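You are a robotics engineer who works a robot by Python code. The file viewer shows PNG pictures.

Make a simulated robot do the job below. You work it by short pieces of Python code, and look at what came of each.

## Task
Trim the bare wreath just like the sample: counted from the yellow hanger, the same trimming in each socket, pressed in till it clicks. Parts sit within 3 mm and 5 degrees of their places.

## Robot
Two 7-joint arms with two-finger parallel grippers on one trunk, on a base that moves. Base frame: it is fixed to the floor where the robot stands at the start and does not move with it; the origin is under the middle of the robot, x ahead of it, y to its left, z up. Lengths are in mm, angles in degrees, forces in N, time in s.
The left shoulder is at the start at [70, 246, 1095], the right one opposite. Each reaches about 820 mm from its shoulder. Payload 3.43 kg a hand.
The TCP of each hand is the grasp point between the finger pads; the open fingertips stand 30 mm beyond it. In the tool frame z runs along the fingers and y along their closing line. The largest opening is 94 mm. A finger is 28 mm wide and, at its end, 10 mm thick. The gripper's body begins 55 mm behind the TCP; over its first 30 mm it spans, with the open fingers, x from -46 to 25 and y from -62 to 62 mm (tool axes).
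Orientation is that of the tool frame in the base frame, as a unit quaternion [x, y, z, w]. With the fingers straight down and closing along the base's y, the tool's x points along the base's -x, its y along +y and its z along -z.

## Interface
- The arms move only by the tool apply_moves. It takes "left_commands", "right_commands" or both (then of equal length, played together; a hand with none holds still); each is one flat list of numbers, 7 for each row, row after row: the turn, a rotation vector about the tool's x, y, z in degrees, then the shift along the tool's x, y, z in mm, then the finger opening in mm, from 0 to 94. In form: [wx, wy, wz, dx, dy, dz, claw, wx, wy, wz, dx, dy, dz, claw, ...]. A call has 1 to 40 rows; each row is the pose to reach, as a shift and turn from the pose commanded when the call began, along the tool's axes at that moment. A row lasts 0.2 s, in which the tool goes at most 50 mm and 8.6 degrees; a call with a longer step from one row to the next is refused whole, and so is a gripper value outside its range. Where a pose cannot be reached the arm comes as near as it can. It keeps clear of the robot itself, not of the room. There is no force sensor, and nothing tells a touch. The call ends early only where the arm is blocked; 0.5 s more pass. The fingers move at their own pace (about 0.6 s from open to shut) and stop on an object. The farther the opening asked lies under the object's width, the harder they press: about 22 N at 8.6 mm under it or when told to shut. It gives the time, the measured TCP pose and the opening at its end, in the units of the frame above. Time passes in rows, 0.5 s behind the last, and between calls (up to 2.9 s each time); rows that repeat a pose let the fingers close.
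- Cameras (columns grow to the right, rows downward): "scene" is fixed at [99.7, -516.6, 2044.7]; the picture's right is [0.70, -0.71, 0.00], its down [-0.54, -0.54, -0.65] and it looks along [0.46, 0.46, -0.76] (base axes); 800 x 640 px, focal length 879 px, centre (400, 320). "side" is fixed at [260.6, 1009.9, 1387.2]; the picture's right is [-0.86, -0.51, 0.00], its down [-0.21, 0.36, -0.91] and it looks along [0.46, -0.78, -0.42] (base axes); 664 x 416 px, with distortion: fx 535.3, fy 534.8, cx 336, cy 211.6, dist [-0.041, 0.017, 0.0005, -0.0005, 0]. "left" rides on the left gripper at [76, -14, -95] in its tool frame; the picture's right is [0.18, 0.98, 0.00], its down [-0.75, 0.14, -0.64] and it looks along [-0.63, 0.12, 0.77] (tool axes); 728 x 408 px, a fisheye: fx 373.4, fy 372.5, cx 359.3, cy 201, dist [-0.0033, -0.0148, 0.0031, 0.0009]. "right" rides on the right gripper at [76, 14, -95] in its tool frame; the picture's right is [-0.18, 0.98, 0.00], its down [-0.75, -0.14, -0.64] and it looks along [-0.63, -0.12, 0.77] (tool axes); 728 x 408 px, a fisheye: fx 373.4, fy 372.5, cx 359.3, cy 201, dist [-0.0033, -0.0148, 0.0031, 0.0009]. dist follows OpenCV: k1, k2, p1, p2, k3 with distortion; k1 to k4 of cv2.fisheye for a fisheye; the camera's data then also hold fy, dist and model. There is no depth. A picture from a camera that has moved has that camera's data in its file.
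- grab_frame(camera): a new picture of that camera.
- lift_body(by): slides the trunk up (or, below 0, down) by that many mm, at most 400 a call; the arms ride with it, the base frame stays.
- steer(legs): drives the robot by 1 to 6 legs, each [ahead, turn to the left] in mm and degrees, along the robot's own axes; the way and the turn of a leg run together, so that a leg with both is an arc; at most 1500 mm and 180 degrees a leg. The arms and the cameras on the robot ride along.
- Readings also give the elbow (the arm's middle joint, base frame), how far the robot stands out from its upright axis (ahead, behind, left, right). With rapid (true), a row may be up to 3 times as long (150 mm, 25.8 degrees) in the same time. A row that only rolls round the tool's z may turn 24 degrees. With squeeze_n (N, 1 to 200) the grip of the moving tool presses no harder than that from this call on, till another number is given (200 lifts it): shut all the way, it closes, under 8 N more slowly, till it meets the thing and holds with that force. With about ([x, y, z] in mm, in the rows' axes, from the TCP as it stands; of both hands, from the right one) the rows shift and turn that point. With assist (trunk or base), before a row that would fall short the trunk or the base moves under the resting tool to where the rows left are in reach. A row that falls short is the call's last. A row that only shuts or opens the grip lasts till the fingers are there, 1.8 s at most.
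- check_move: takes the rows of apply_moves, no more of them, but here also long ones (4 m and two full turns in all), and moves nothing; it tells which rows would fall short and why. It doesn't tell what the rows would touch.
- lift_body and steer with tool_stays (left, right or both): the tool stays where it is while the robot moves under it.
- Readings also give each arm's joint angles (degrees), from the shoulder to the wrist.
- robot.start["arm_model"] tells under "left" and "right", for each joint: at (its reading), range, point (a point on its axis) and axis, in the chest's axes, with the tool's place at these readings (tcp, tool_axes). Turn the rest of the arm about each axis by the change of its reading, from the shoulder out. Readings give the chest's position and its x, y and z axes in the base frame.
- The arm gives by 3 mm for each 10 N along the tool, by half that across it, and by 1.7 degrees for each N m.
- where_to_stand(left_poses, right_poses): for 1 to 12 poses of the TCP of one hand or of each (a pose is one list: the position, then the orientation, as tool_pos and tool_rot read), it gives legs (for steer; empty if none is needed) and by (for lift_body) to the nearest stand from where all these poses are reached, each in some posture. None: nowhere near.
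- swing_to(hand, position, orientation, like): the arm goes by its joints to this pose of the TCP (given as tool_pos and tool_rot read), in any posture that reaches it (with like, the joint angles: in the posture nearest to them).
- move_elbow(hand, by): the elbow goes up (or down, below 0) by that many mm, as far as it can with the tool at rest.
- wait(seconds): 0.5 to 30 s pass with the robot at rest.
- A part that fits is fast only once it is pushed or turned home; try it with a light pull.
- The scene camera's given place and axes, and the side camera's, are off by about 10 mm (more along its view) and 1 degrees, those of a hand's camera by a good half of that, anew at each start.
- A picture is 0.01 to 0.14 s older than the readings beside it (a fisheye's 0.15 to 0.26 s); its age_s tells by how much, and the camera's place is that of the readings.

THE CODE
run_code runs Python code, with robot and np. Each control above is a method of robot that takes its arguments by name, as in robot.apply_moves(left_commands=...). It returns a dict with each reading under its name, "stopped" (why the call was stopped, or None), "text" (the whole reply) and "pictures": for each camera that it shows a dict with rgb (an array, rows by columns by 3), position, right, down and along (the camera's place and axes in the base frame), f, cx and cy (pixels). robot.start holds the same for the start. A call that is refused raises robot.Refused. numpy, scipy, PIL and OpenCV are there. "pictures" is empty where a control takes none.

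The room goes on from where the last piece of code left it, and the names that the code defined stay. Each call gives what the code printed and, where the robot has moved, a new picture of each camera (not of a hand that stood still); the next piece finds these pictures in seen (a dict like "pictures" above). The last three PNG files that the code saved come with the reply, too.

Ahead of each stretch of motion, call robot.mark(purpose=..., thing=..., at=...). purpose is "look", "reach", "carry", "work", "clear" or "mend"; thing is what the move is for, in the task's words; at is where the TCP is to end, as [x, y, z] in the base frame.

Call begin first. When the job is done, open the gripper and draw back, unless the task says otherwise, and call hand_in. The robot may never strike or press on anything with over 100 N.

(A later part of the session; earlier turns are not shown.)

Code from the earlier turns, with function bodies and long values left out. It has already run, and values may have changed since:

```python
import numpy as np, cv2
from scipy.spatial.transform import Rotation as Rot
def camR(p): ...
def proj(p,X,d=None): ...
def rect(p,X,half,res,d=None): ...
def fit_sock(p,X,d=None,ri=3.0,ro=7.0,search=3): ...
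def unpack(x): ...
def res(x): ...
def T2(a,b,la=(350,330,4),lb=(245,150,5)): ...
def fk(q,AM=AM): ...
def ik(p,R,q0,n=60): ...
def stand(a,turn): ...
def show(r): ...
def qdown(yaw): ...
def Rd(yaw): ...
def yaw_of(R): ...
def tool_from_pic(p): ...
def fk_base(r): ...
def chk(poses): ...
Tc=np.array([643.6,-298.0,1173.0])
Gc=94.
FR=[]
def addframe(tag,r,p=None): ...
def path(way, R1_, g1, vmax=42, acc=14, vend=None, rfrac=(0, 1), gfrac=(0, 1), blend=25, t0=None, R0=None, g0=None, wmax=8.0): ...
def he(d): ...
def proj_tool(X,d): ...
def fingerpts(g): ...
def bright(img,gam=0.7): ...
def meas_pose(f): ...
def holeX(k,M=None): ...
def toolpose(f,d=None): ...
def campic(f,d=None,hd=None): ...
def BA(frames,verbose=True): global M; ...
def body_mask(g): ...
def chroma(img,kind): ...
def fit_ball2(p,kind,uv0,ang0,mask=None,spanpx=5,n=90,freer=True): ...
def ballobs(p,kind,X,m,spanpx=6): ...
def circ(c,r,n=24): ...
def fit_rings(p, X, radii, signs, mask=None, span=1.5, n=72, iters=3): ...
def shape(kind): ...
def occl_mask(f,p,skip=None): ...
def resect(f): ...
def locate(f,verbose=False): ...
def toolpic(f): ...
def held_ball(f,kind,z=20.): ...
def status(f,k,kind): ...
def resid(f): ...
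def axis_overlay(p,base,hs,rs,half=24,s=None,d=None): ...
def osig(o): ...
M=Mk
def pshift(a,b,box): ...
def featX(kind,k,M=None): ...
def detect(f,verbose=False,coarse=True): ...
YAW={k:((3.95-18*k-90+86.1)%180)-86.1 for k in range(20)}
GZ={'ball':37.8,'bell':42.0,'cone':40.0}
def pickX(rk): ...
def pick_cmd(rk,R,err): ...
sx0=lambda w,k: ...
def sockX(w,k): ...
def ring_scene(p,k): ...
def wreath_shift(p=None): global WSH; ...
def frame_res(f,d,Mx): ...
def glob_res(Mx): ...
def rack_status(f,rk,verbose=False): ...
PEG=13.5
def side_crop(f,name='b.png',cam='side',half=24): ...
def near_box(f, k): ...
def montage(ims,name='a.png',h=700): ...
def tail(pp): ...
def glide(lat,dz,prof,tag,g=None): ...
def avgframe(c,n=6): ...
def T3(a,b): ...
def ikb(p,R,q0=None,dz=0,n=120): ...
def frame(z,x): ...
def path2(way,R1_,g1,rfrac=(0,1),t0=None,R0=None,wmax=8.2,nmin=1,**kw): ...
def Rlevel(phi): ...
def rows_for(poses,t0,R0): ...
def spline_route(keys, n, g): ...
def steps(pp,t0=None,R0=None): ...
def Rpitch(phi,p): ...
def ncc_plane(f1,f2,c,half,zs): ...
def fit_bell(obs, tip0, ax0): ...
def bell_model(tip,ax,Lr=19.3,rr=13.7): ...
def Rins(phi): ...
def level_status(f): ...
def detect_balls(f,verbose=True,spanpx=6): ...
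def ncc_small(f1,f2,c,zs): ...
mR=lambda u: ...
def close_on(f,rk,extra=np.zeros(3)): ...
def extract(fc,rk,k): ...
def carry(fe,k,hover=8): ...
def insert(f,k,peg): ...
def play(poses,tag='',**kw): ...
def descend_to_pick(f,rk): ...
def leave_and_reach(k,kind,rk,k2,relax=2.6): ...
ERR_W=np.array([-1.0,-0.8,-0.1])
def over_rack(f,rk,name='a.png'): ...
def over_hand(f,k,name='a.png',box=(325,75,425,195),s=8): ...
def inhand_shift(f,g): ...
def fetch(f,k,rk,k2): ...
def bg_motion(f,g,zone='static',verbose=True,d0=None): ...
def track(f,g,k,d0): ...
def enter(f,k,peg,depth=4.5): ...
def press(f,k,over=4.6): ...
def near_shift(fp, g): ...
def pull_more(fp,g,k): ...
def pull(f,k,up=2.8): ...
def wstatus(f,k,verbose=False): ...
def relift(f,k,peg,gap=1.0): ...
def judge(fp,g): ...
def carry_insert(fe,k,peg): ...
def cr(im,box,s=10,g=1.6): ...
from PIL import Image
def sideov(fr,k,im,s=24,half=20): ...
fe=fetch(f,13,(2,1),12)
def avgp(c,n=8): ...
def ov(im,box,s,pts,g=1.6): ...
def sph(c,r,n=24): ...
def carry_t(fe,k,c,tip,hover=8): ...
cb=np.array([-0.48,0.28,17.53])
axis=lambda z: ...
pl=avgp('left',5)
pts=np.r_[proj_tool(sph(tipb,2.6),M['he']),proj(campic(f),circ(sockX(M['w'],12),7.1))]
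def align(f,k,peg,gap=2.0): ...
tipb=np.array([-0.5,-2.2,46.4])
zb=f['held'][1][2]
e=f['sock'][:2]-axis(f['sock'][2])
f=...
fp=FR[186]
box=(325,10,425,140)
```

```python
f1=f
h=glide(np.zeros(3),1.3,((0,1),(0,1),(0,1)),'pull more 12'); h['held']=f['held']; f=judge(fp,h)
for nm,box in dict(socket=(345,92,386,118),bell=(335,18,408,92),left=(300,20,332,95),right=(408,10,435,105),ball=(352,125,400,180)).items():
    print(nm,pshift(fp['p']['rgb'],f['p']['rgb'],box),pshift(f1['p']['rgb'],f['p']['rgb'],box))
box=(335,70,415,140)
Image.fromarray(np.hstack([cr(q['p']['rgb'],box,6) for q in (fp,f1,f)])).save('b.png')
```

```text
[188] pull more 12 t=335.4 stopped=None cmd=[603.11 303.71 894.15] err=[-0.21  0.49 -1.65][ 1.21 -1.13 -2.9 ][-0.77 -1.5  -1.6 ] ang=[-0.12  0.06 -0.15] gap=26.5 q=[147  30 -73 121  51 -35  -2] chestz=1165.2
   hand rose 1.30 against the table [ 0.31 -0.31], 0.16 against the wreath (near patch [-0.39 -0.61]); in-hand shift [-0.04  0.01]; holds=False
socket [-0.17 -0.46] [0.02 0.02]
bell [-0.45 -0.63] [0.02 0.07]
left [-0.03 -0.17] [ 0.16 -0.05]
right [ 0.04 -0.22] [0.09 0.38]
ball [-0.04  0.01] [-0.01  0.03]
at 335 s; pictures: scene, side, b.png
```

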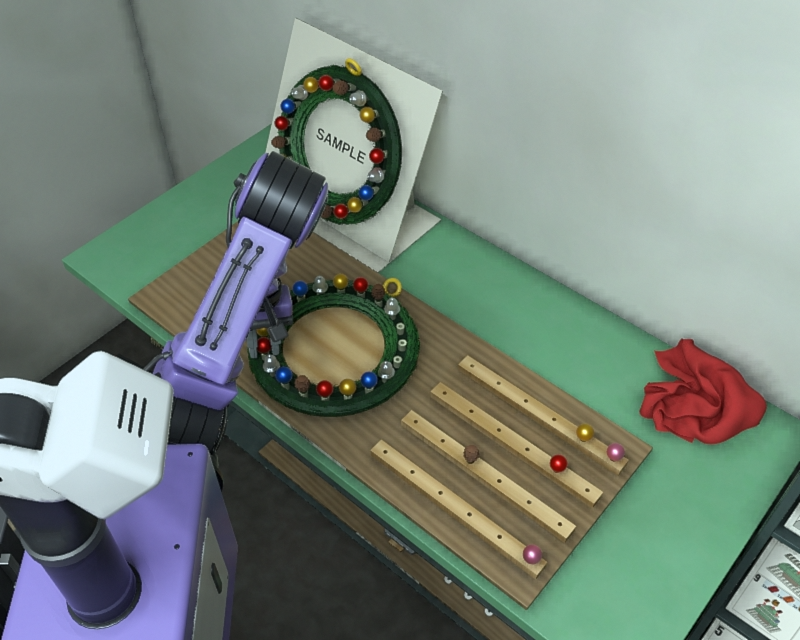

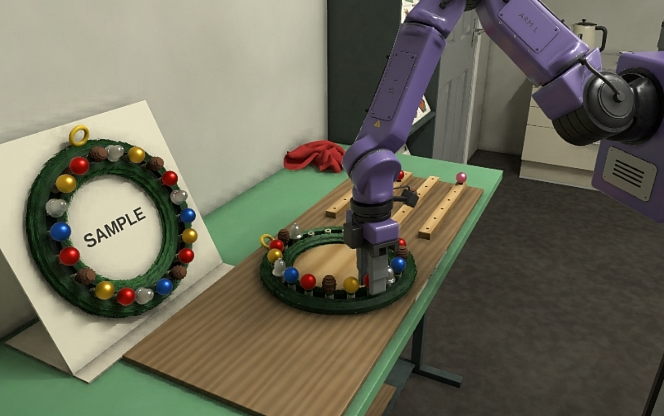

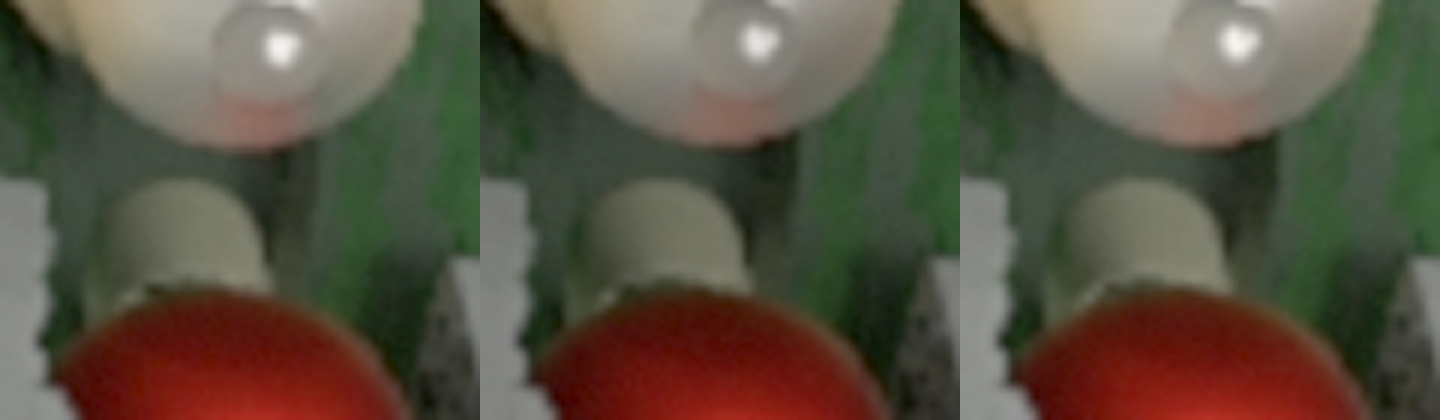

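```python
f['ok']=True
fe=fetch(f,12,(3,4),2)
```

```text
[189] open t=336.2 stopped=None cmd=[603.11 303.71 891.55] err=[-0.31  0.69 -1.05][-1.11 -0.96 -2.18][-0.91 -0.57 -1.28] ang=[-0.27  0.1   0.01] gap=42.3 q=[147  31 -73 120  51 -35  -3] chestz=1165.2
[190] over rack (3, 4) t=340.6 stopped=None cmd=[ 850.29 -188.45  899.21] err=[ 1.81 -0.55  0.49][ 0.77 -2.35 -2.35][ 1.12 -1.72 -0.31] ang=[0.1  0.06 0.2 ] gap=42.3 q=[104   2 -35  48  59 -76  94] chestz=1165.3
   wreath shift: too few sockets seen
   n=12 rms=0.08 sg=[0.09 0.13 0.22] base in tool [ 0.48  1.46 52.11] tool-cmd [ 0.55 -0.74 -0.59] tilt [0.12 0.02 0.15]
[191] at (3, 4) t=341.9 stopped=None cmd=[ 849.43 -188.26  883.44] err=[-0.23 -0.54  0.36][-0.75 -1.08 -0.62][-1.95 -1.32 -0.43] ang=[0.1  0.06 0.2 ] gap=42.3 q=[102   1 -35  48  59 -74  93] chestz=1165.3
   n=12 rms=0.07 sg=[0.07 0.09 0.17] base in tool [-1.03 -0.96 36.87] tool-cmd [-1.47 -0.88 -0.07] tilt [ 0.12 -0.02  0.1 ]
[192] closed (3, 4) t=343.5 stopped=None cmd=[ 850.13 -188.7   883.15] err=[ 0.47 -1.6   0.95][-0.67 -1.6  -0.25][-1.43 -1.63  0.8 ] ang=[0.1  0.06 0.2 ] gap=26.6 q=[102   2 -35  47  59 -75  94] chestz=1165.3
   n=11 rms=0.05 sg=[0.07 0.09 0.17] base in tool [-1.18  0.26 36.97] tool-cmd [-1.2  -1.24  0.33] tilt [0.14 0.01 0.1 ]
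[193] out of (3, 4) t=344.9 stopped=None cmd=[ 850.13 -188.7   907.15] err=[-0.53 -0.7  -0.25][-0.04 -1.68 -1.29][-1.   -2.23  0.23] ang=[0.1  0.06 0.2 ] gap=26.6 q=[105   0 -36  49  61 -77  94] chestz=1164.9
   in-hand shift [-0.08 -0.11]
   ball in hand [-1.2   0.27 18.87] [-2.19  0.53 20.48] 0.82
   base in hand [-1.18  0.15 36.97]
at 345 s; pictures: scene, left, side, a.png
```

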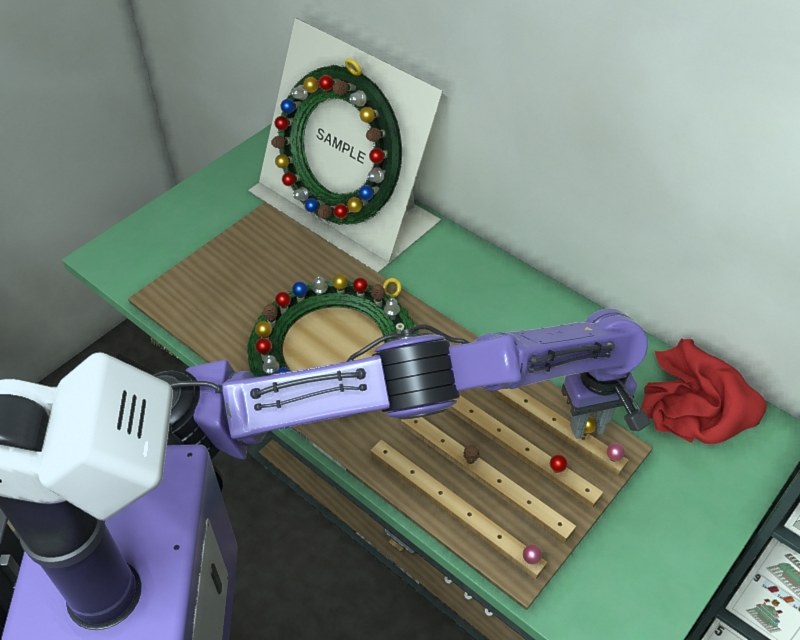

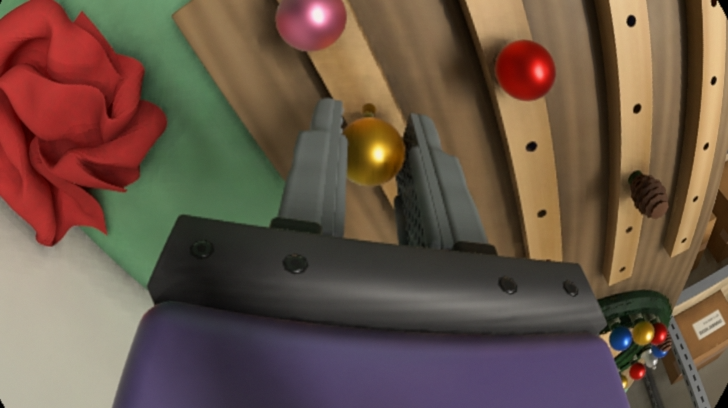

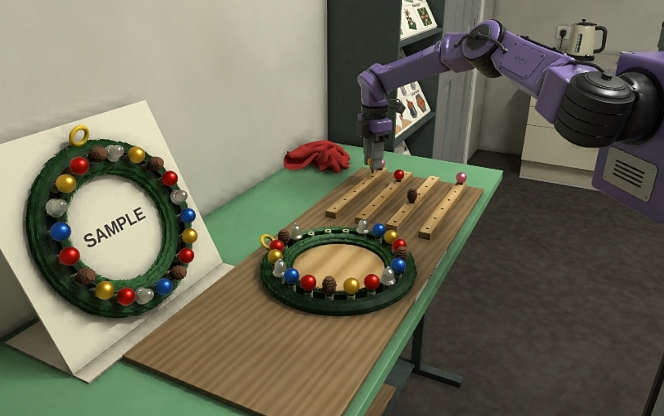

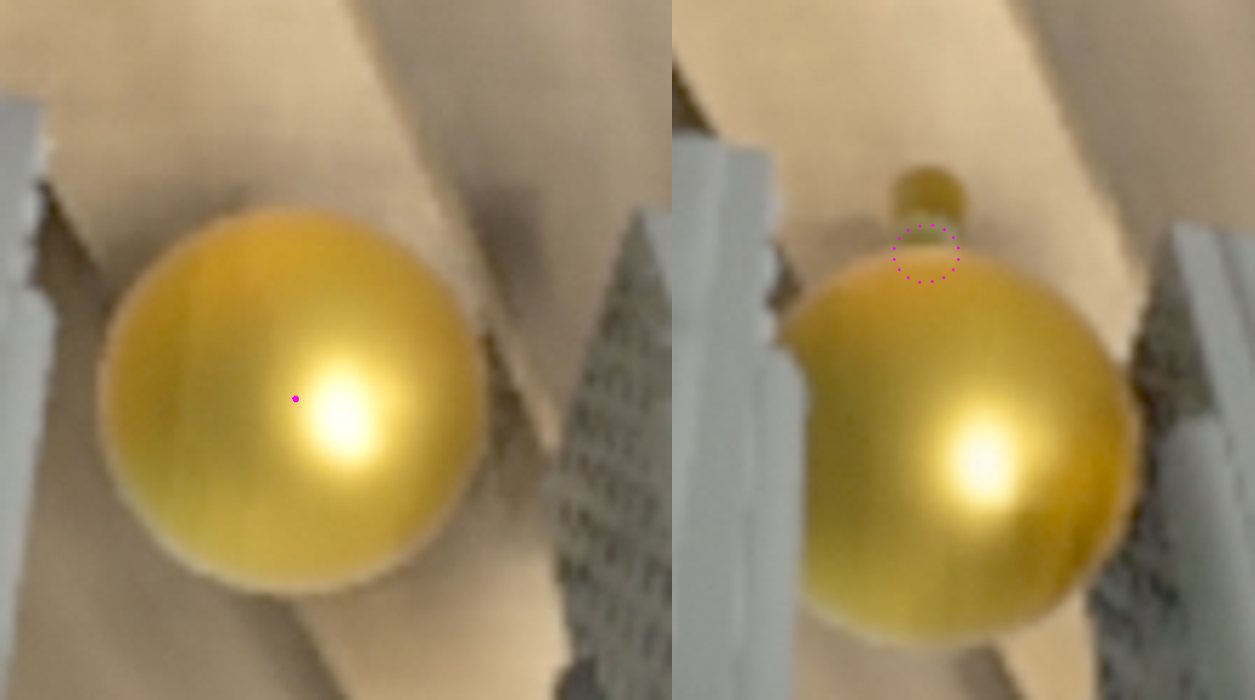

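```python
f=carry_insert(fe,2,(-1.05,0.15))
```

```text
[194] over 2 t=348.6 stopped=None cmd=[806.96 179.03 913.24] err=[-0.86 -0.93 -1.24][ 0.12 -0.88 -0.7 ][-1.98 -1.07 -0.54] ang=[0.1  0.06 0.2 ] gap=26.6 q=[127  23 -53  89  56 -57  37] chestz=1164.7
   n=4 [('s', 2), ('s', 3), ('p', 13), ('p', 12)] rms=0.08 sg=[0.13 0.17 0.39] socket in tool [-1.69  0.55 58.43] tool-cmd [-0.96 -1.53 -0.14] ball [-1.35  0.17 18.87]
   in-hand shift [-1.25 -1.79] elbow [579.7, 35.4, 1303.6]
[195] aligned 2 t=349.7 stopped=None cmd=[806.98 179.5  907.27] err=[-0.08 -0.2   1.23][ 0.1  -1.15  0.17][-1.01 -1.02  0.37] ang=[0.1  0.06 0.2 ] gap=26.6 q=[126  24 -53  88  56 -57  37] chestz=1164.7
   moved [ 0.36  0.84 -5.87] (table z -6.24) socket in tool [-0.77  0.49 52.38] tool-cmd [-0.62 -1.16 -0.23] ball [-1.34  0.21 18.87]
   offset before entering [0.28 0.34]
[196] enter 2 t=351.0 stopped=None cmd=[806.62 179.45 900.79] err=[-0.62 -0.35 -0.59][-0.4  -0.84 -0.16][-1.44 -1.07  0.35] ang=[0.1  0.06 0.2 ] gap=26.6 q=[126  24 -52  88  56 -56  36] chestz=1164.7
   moved [-1.14 -0.07 -5.87] (table z -6.41) socket in tool [-1.4  -0.36 46.24] tool-cmd [-1.4  -1.19  0.11] ball [-1.39 -0.06 18.87]
   lag 0.27 in-hand shift [0.   0.11]
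[197] press 2 t=352.3 stopped=None cmd=[806.95 179.4  887.14] err=[-1.45 -0.3   4.66][-0.97 -0.98  4.49][-1.16 -0.27  6.01] ang=[ 0.16 -0.04  0.2 ] gap=26.6 q=[124  25 -51  87  56 -55  36] chestz=1165.6
   moved [ 0.63 -0.1  -8.65] (table z -9.13) socket in tool [-1.09  0.24 37.35] tool-cmd [-1.1  -1.23  4.88] ball [-1.34 -0.13 18.87]
   collar gap 0.38 give 4.98 in-hand shift [0.04 0.2 ]
[198] pull 2 t=353.4 stopped=None cmd=[806.95 179.4  894.92] err=[ 0.45  0.3  -2.32][-0.44 -0.51 -2.71][ 0.37  1.6  -3.29] ang=[0.2  0.11 0.3 ] gap=26.6 q=[125  25 -51  87  56 -55  36] chestz=1163.5
   hand rose 0.30 against the table [0.75 0.49], -0.05 against the wreath (near patch [-0.27 -0.12]); in-hand shift [-0.   -0.04]; holds=True
[199] pull more 2 t=354.1 stopped=None cmd=[806.95 179.4  896.02] err=[ 0.85  0.5  -1.12][ 0.96 -0.79 -3.11][ 0.5   0.57 -3.14] ang=[ 0.16 -0.04  0.1 ] gap=26.6 q=[125  25 -51  88  56 -55  36] chestz=1163.6
   hand rose 1.58 against the table [0.92 0.53], 0.25 against the wreath (near patch [-0.36 -0.15]); in-hand shift [-0.08 -0.1 ]; holds=True
at 354 s; pictures: scene, left, side, a.png
```

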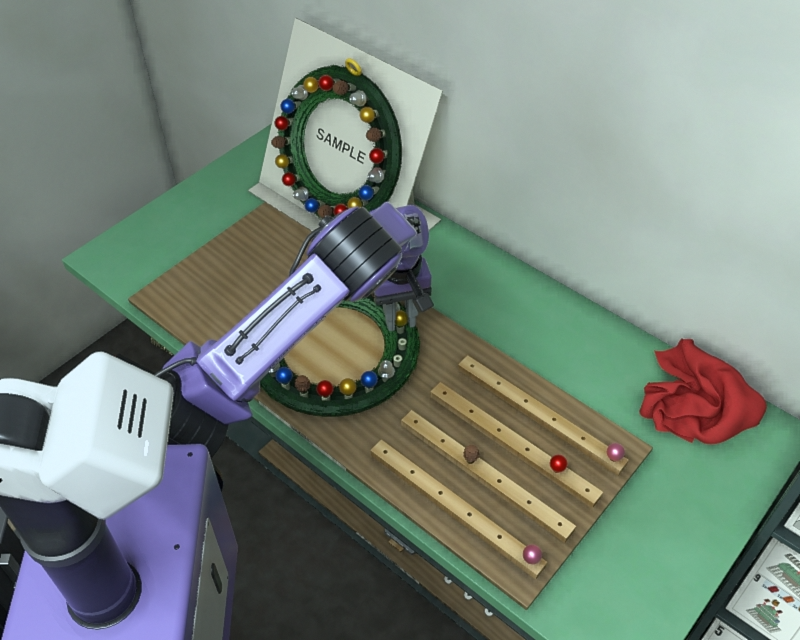

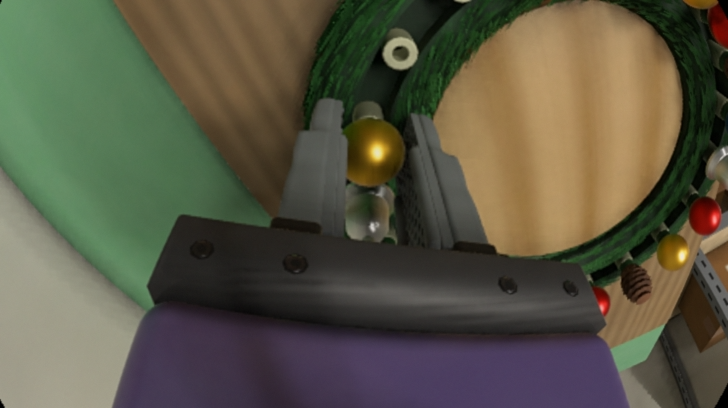

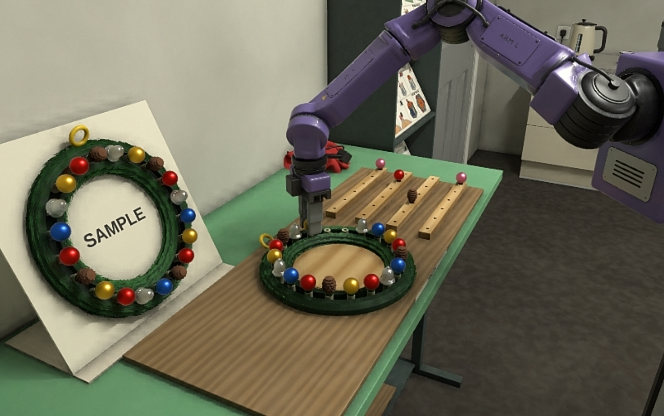

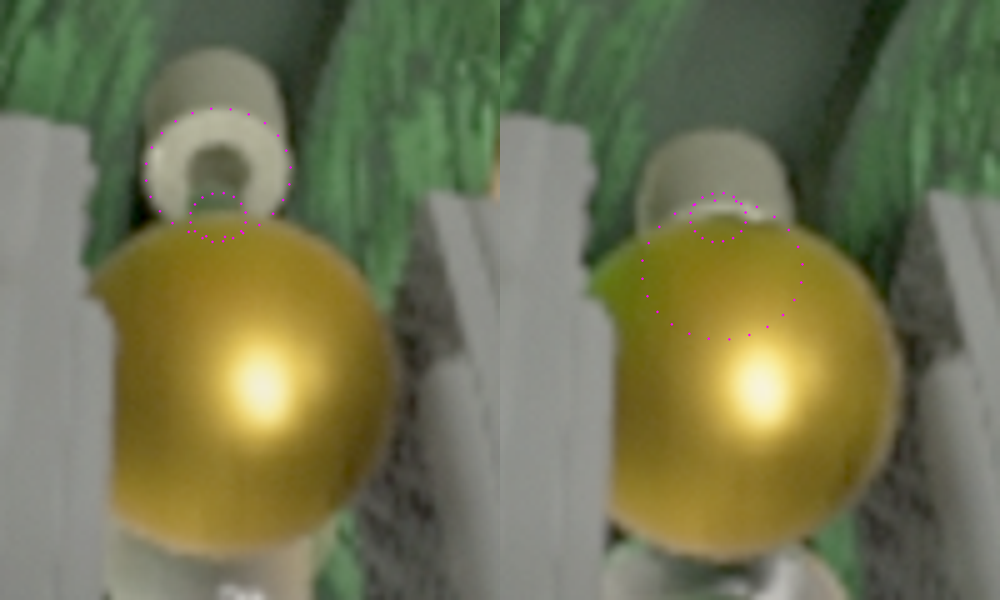

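```python
GZ['cone']=35.0
fe=fetch(f,2,(1,2),3)
```

```text
[200] open t=354.8 stopped=None cmd=[806.95 179.4  893.13] err=[-1.75 -0.6   0.77][-1.85 -1.18 -1.43][-0.45 -0.79  0.42] ang=[ 0.06 -0.1   0.1 ] gap=42.4 q=[125  25 -51  88  56 -55  36] chestz=1164.8
[201] over rack (1, 2) t=357.9 stopped=None cmd=[693.48 -86.75 897.71] err=[-0.28 -0.15  1.49][-0.14 -0.29 -1.41][ 0.43 -0.46  0.75] ang=[-0.15  0.07  0.04] gap=42.4 q=[132 -10 -28 110  58 -44  43] chestz=1164.3
   wreath shift: too few sockets seen
   n=9 rms=0.06 sg=[0.08 0.08 0.08] base in tool [ 0.06  0.89 51.56] tool-cmd [-0.24 -0.81  0.36] tilt [-0.09  0.1  -0.03]
[202] at (1, 2) t=359.2 stopped=None cmd=[693.15 -86.39 881.37] err=[ 1.05 -1.31  1.03][-0.49 -1.37 -0.26][ 0.85 -0.85 -0.02] ang=[-0.15  0.07  0.04] gap=42.4 q=[130  -8 -27 109  58 -42  42] chestz=1164.3
   n=8 rms=0.06 sg=[0.06 0.07 0.07] base in tool [ 0.13  0.95 34.45] tool-cmd [ 0.15 -1.19 -0.41] tilt [-0.09  0.08  0.01]
[203] closed (1, 2) t=360.7 stopped=None cmd=[692.7  -85.85 881.81] err=[ 0.3  -1.45 -0.81][-1.36 -1.49 -0.89][ 0.72 -0.67 -0.34] ang=[-0.19  0.18  0.04] gap=23.3 q=[130  -8 -27 109  58 -42  41] chestz=1164.3
   n=8 rms=0.07 sg=[0.06 0.07 0.07] base in tool [ 0.03 -0.02 33.94] tool-cmd [-0.08 -1.06 -1.36] tilt [-0.08  0.12  0.01]
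[204] out of (1, 2) t=362.1 stopped=None cmd=[692.7  -85.85 905.81] err=[ 0.5  -0.95  0.19][-0.29 -0.96 -1.42][-0.2  -0.75 -0.16] ang=[-0.15  0.07  0.04] gap=23.3 q=[134 -10 -28 110  57 -45  44] chestz=1164.3
   in-hand shift [-0.78  0.08]
   base in hand [ 0.03  0.04 33.94]
at 362 s; pictures: scene, left, side, a.png
```

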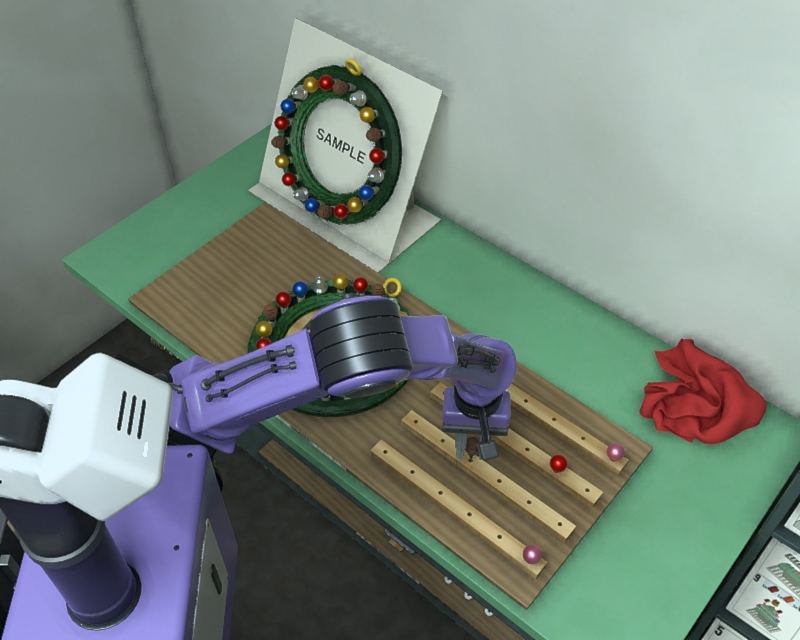

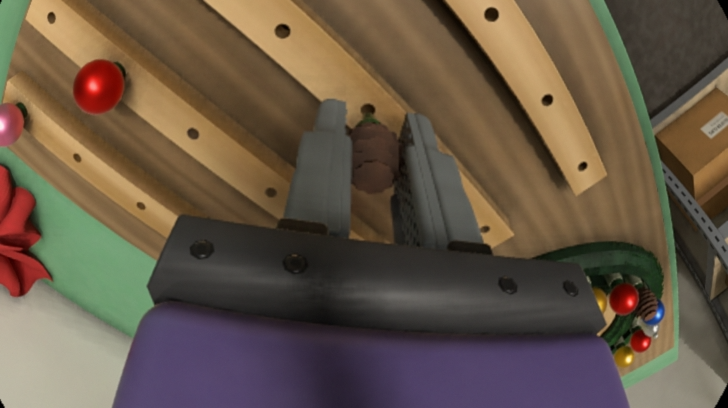

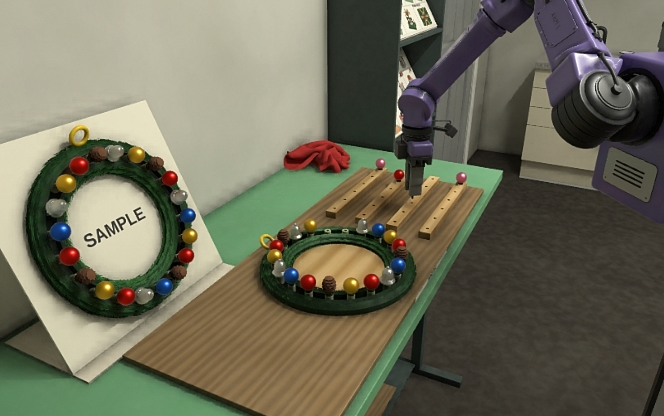

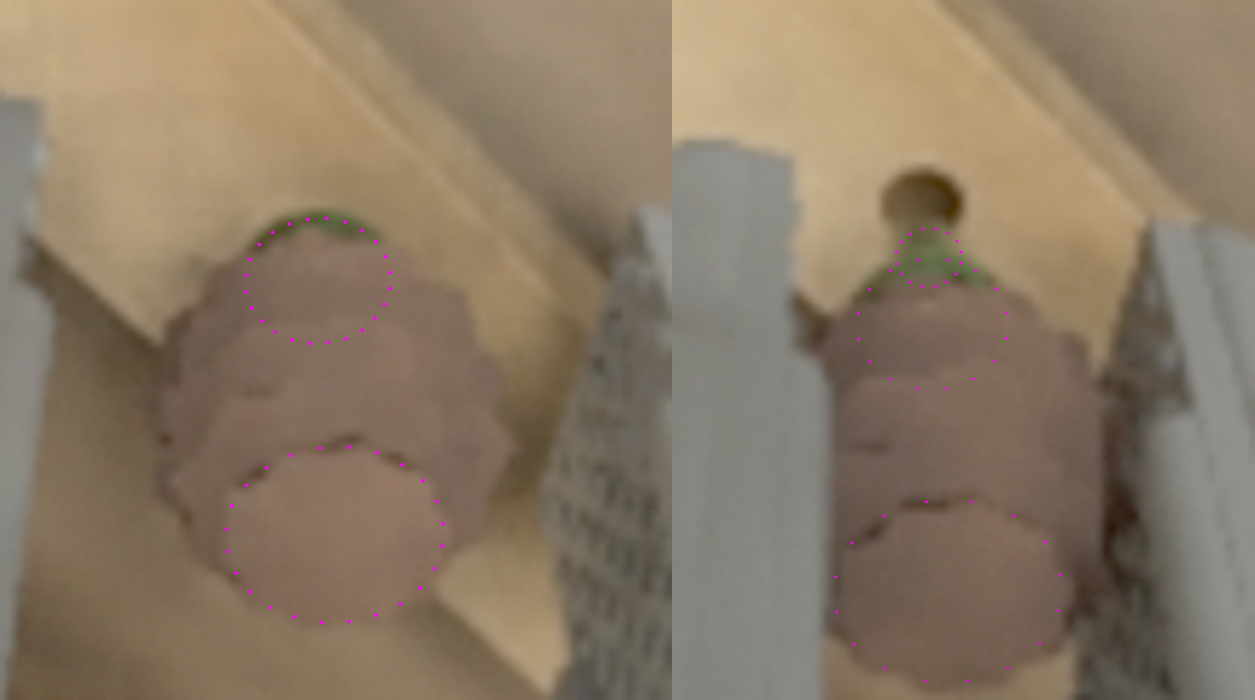

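```python
f=carry_insert(fe,3,(0.1,-0.05))
```

```text
[205] over 3 t=365.2 stopped=None cmd=[783.27 151.47 910.2 ] err=[-0.17 -1.67 -1.4 ][ 0.17 -0.63 -1.45][ 0.28 -0.33  0.61] ang=[-0.19  0.18  0.04] gap=23.3 q=[133  22 -49  96  48 -50  22] chestz=1165.1
   n=5 [('s', 3), ('s', 4), ('p', 15), ('p', 13), ('p', 12)] rms=0.09 sg=[0.15 0.13 0.37] socket in tool [-0.19 -0.5  55.17] tool-cmd [-1.47 -0.35 -0.36]
   in-hand shift [-4.36  0.38] elbow [561.4, 34.3, 1329.8]
STOP: check the grip
at 365 s; pictures: scene, left, side, a.png
```

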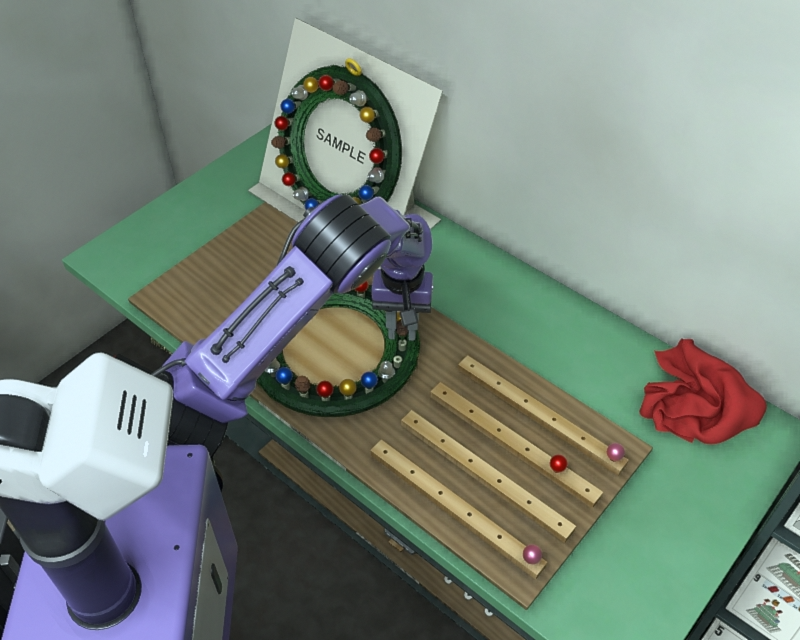

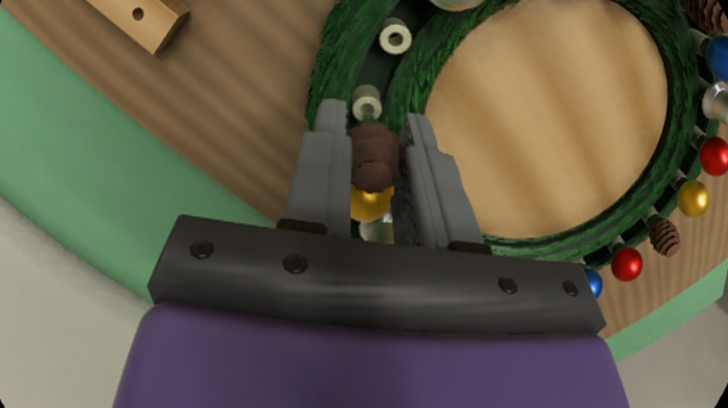

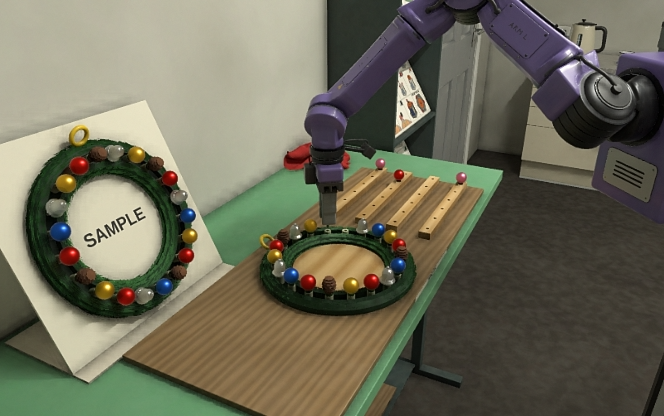

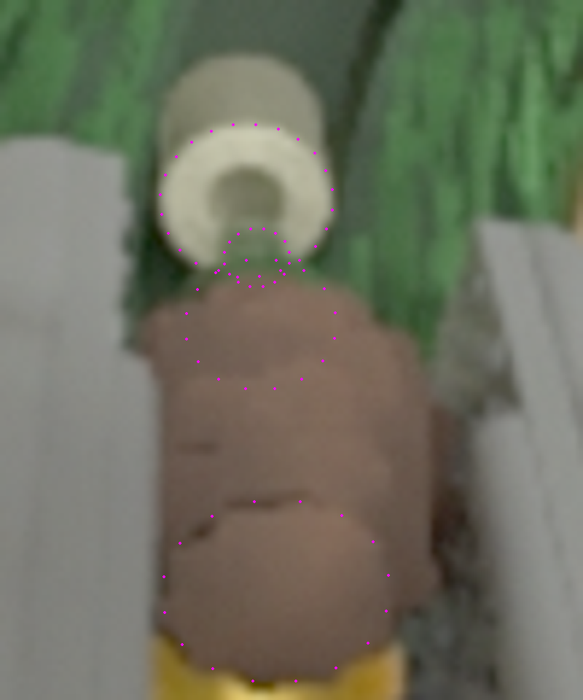

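```python
f=insert(f,3,np.array((0.15,-0.2))); montage([over_hand(f,3,None)],h=600)
```

```text
offset before entering [-0.34 -0.3 ]
[206] enter 3 t=366.4 stopped=None cmd=[783.64 151.43 897.81] err=[ 0.76 -0.53  1.29][-1.06 -0.52 -0.09][-0.24  0.34  1.25] ang=[-0.19  0.18  0.04] gap=23.3 q=[132  23 -48  95  48 -49  21] chestz=1165.1
   moved [  0.37  -0.5  -11.34] (table z -11.73) socket in tool [-0.18  0.13 43.64] tool-cmd [-1.48 -0.81  0.5 ]
   lag 0.7 in-hand shift [-0.01  0.01]
[207] press 3 t=367.7 stopped=None cmd=[783.7  151.55 884.1 ] err=[-0.6  -0.95  5.5 ][-0.33  0.08  4.92][ 0.19 -0.17  4.07] ang=[-0.    0.    0.04] gap=23.3 q=[130  24 -47  94  48 -48  21] chestz=1163.7
   moved [ 0.01  0.19 -9.45] (table z -9.80) socket in tool [ 0.09 -0.01 34.01] tool-cmd [-1.52 -0.74  4.57]
   collar gap 0.07 give 4.67 in-hand shift [-0.04  0.21]
[208] pull 3 t=368.8 stopped=None cmd=[783.7  151.55 891.58] err=[ 0.9   0.55 -0.18][-0.06 -1.07 -1.37][ 0.09 -1.04  0.15] ang=[ 0.14  0.29 -0.07] gap=23.3 q=[131  23 -47  95  47 -48  21] chestz=1165.0
   hand rose 1.29 against the table [0.14 0.08], 0.13 against the wreath (near patch [-0.08 -0.05]); in-hand shift [-0.17 -0.17]; holds=True
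at 369 s; pictures: scene, left, side, a.png
```

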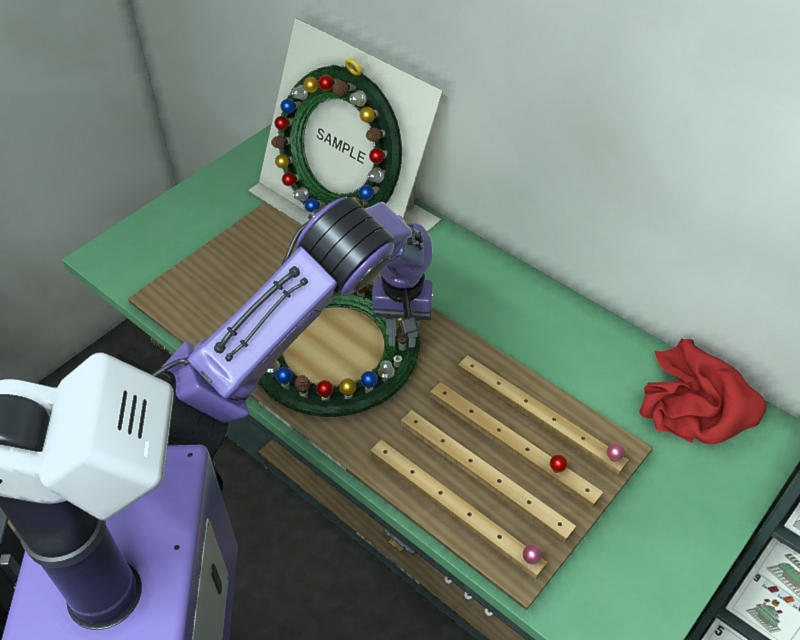

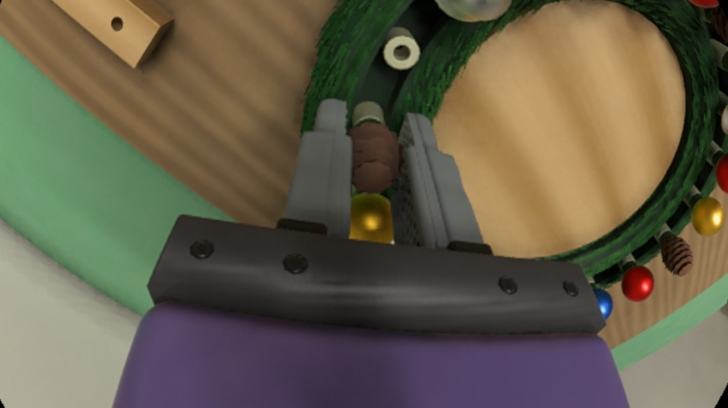

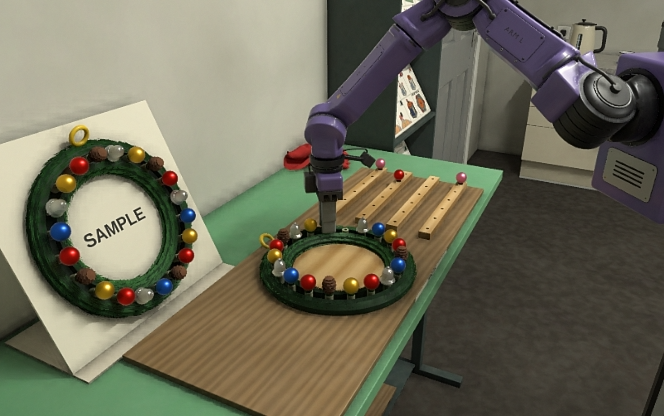

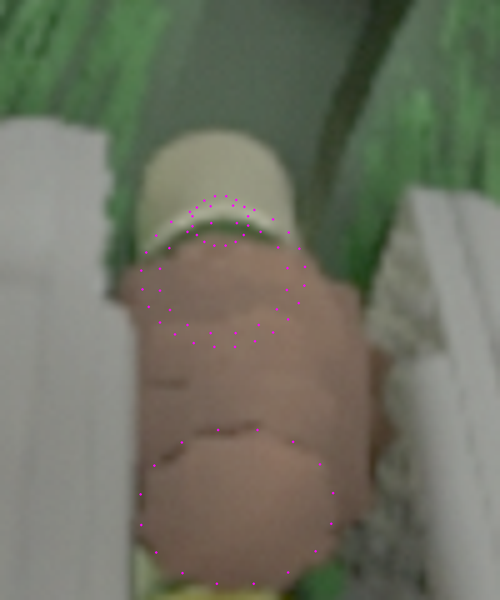

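```python
fe=fetch(f,3,(2,4),4)
```

```text
[209] open t=369.8 stopped=None cmd=[783.7  151.55 888.98] err=[0.4  0.45 0.92][-0.2  -0.35 -0.41][ 0.16 -0.17  1.24] ang=[ 0.03  0.25 -0.07] gap=42.5 q=[131  24 -47  95  47 -48  21] chestz=1165.1
[210] over rack (2, 4) t=373.2 stopped=None cmd=[ 775.62 -193.4   899.21] err=[-0.72  1.2  -0.81][-1.63 -0.21 -1.55][-1.87  0.99 -1.43] ang=[-0.11 -0.02 -0.05] gap=42.5 q=[118  -7 -26  76  51 -60  51] chestz=1164.3
   wreath shift: too few sockets seen
   n=11 rms=0.05 sg=[0.11 0.07 0.15] base in tool [-0.53 -1.48 52.08] tool-cmd [-2.06  1.03 -0.62] tilt [-0.09 -0.1   0.03]
[211] at (2, 4) t=374.5 stopped=None cmd=[ 776.25 -194.14  883.47] err=[-0.45 -0.56  0.93][-0.56 -1.88 -0.03][-1.12 -0.83 -0.37] ang=[-0.22 -0.04 -0.05] gap=42.5 q=[116  -6 -26  74  50 -59  51] chestz=1164.3
   n=9 rms=0.08 sg=[0.1  0.06 0.14] base in tool [-0.01  1.71 36.74] tool-cmd [-1.03 -0.98 -0.21] tilt [-0.15 -0.15  0.02]
[212] closed (2, 4) t=375.6 stopped=None cmd=[ 775.9  -193.25  883.27] err=[-0.3  -1.35  0.73][-3.23 -2.3  -0.36][-1.84 -1.4  -0.82] ang=[-0.2  -0.16 -0.05] gap=26.4 q=[116  -6 -26  74  50 -58  51] chestz=1164.3
   n=9 rms=0.15 sg=[0.11 0.07 0.15] base in tool [-0.91  1.12 36.2 ] tool-cmd [-1.72 -1.69 -0.56] tilt [-0.12 -0.15  0.08]
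[213] out of (2, 4) t=377.0 stopped=None cmd=[ 775.9  -193.25  907.27] err=[-0.3  -2.25 -0.57][-0.58 -1.52 -0.99][-0.83 -1.14  0.02] ang=[-0.11 -0.02 -0.05] gap=26.4 q=[119  -7 -27  76  52 -62  51] chestz=1163.6
   in-hand shift [ 0.03 -0.45]
   ball in hand [-0.11  0.23 18.1 ] [-0.61  0.36 18.9 ] 0.9
   base in hand [-0.91  0.49 36.2 ]
at 377 s; pictures: scene, left, side, a.png
```

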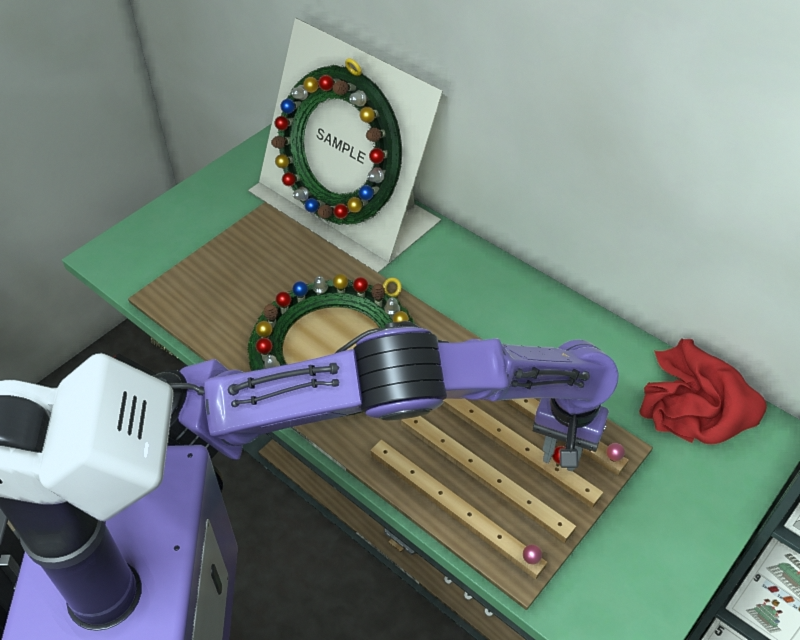

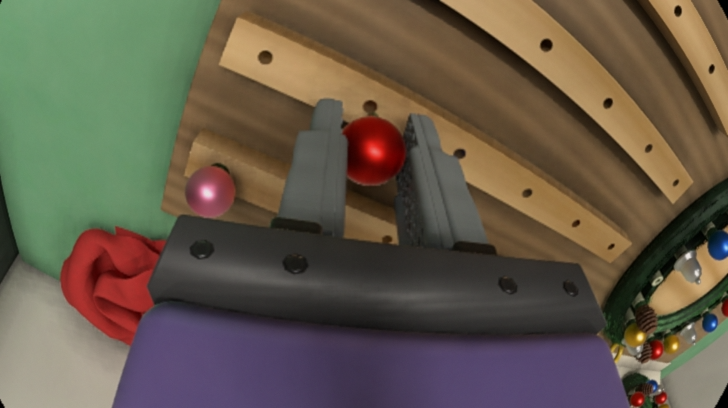

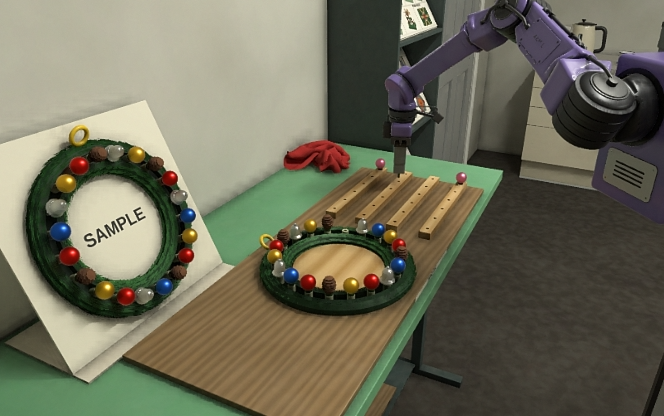

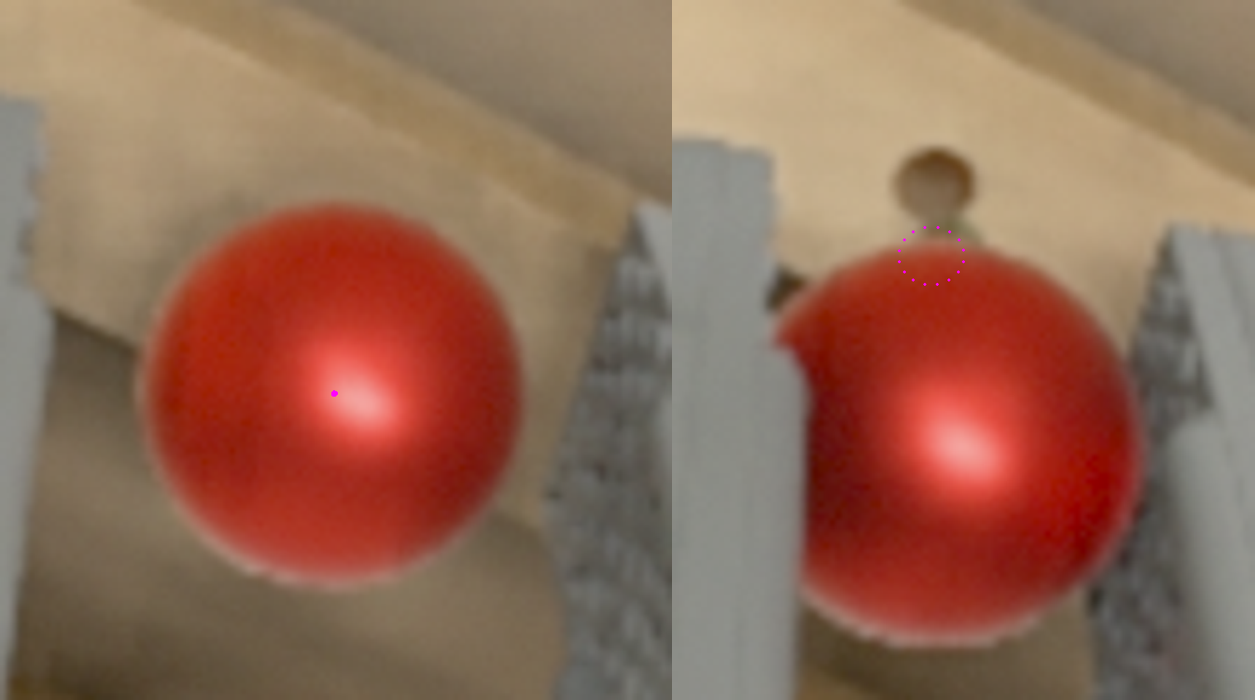

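```python
pl=avgp('left'); box=(352,95,392,130); cb=np.array([-0.2,0.23,18.1]); tipb=np.array([-0.6,1.45,47.0])
Image.fromarray(np.hstack([ov(pl['rgb'],box,18,[]),ov(pl['rgb'],box,18,proj_tool(sph(tipb,2.6),M['he']))])).save('b.png')
```

```text
at 377 s; pictures: b.png
```

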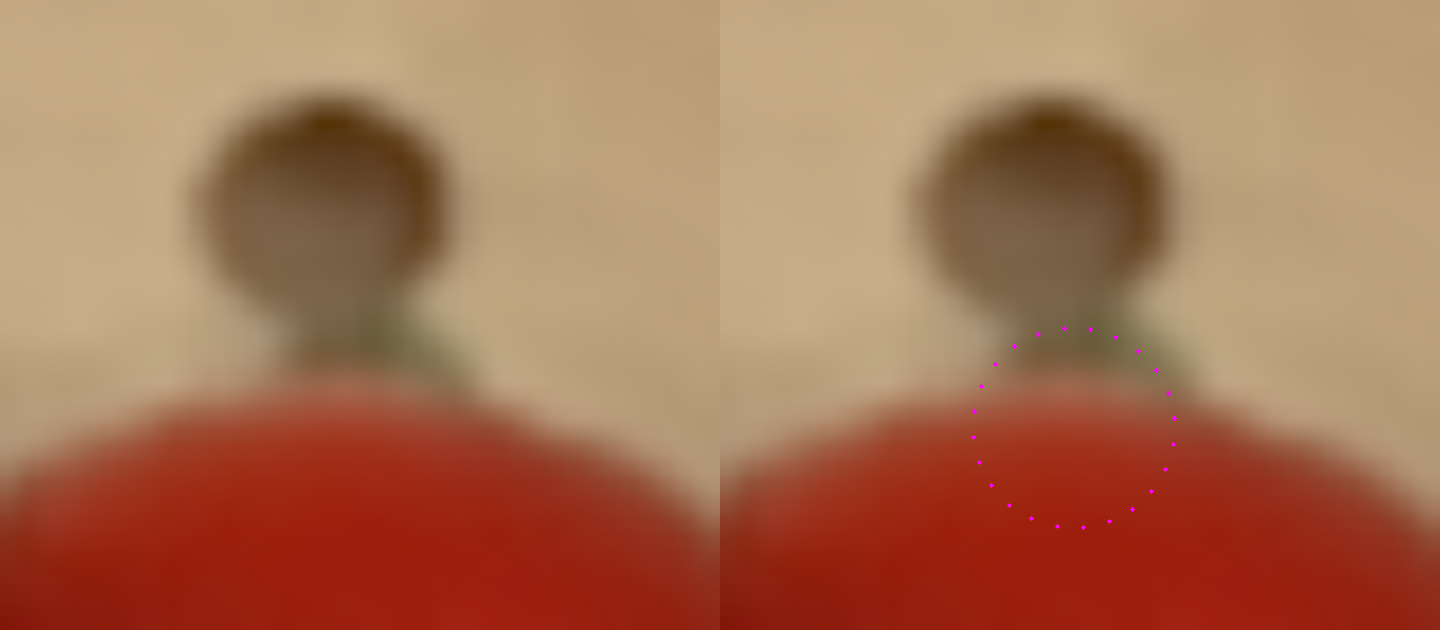

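```python
tipb=np.array([-0.2,2.0,47.0])
f=carry_t(fe,4,cb,tipb); print('offset',f['sock'][:2]-axis(f['sock'][2]))
pl=avgp('left',5); box=(350,85,400,130)
pts=np.r_[proj_tool(sph(tipb,2.6),M['he']),proj(campic(f),circ(sockX(M['w'],4),7.1))]
Image.fromarray(np.hstack([ov(pl['rgb'],box,14,[]),ov(pl['rgb'],box,14,pts)])).save('b.png')
```

```text
peg in base frame [-0.  0. -1.]
[214] over 4 t=380.5 stopped=None cmd=[750.81 132.49 912.45] err=[ 0.39  0.21 -0.25][-1.7  -1.23 -1.36][-0.44  0.95 -1.31] ang=[ 0.12 -0.   -0.14] gap=26.4 q=[141  22 -47 106  44 -42   0] chestz=1165.0
   n=3 [('s', 4), ('p', 16), ('p', 15)] rms=0.02 sg=[0.28 0.11 0.56] socket in tool [-0.57  2.18 55.86] tool-cmd [-1.45 -0.65 -1.89] ball [-0.07  0.23 18.07]
   in-hand shift [-3.57 -1.03]
offset [-0.37 -0.36]
at 381 s; pictures: scene, left, side, b.png
```

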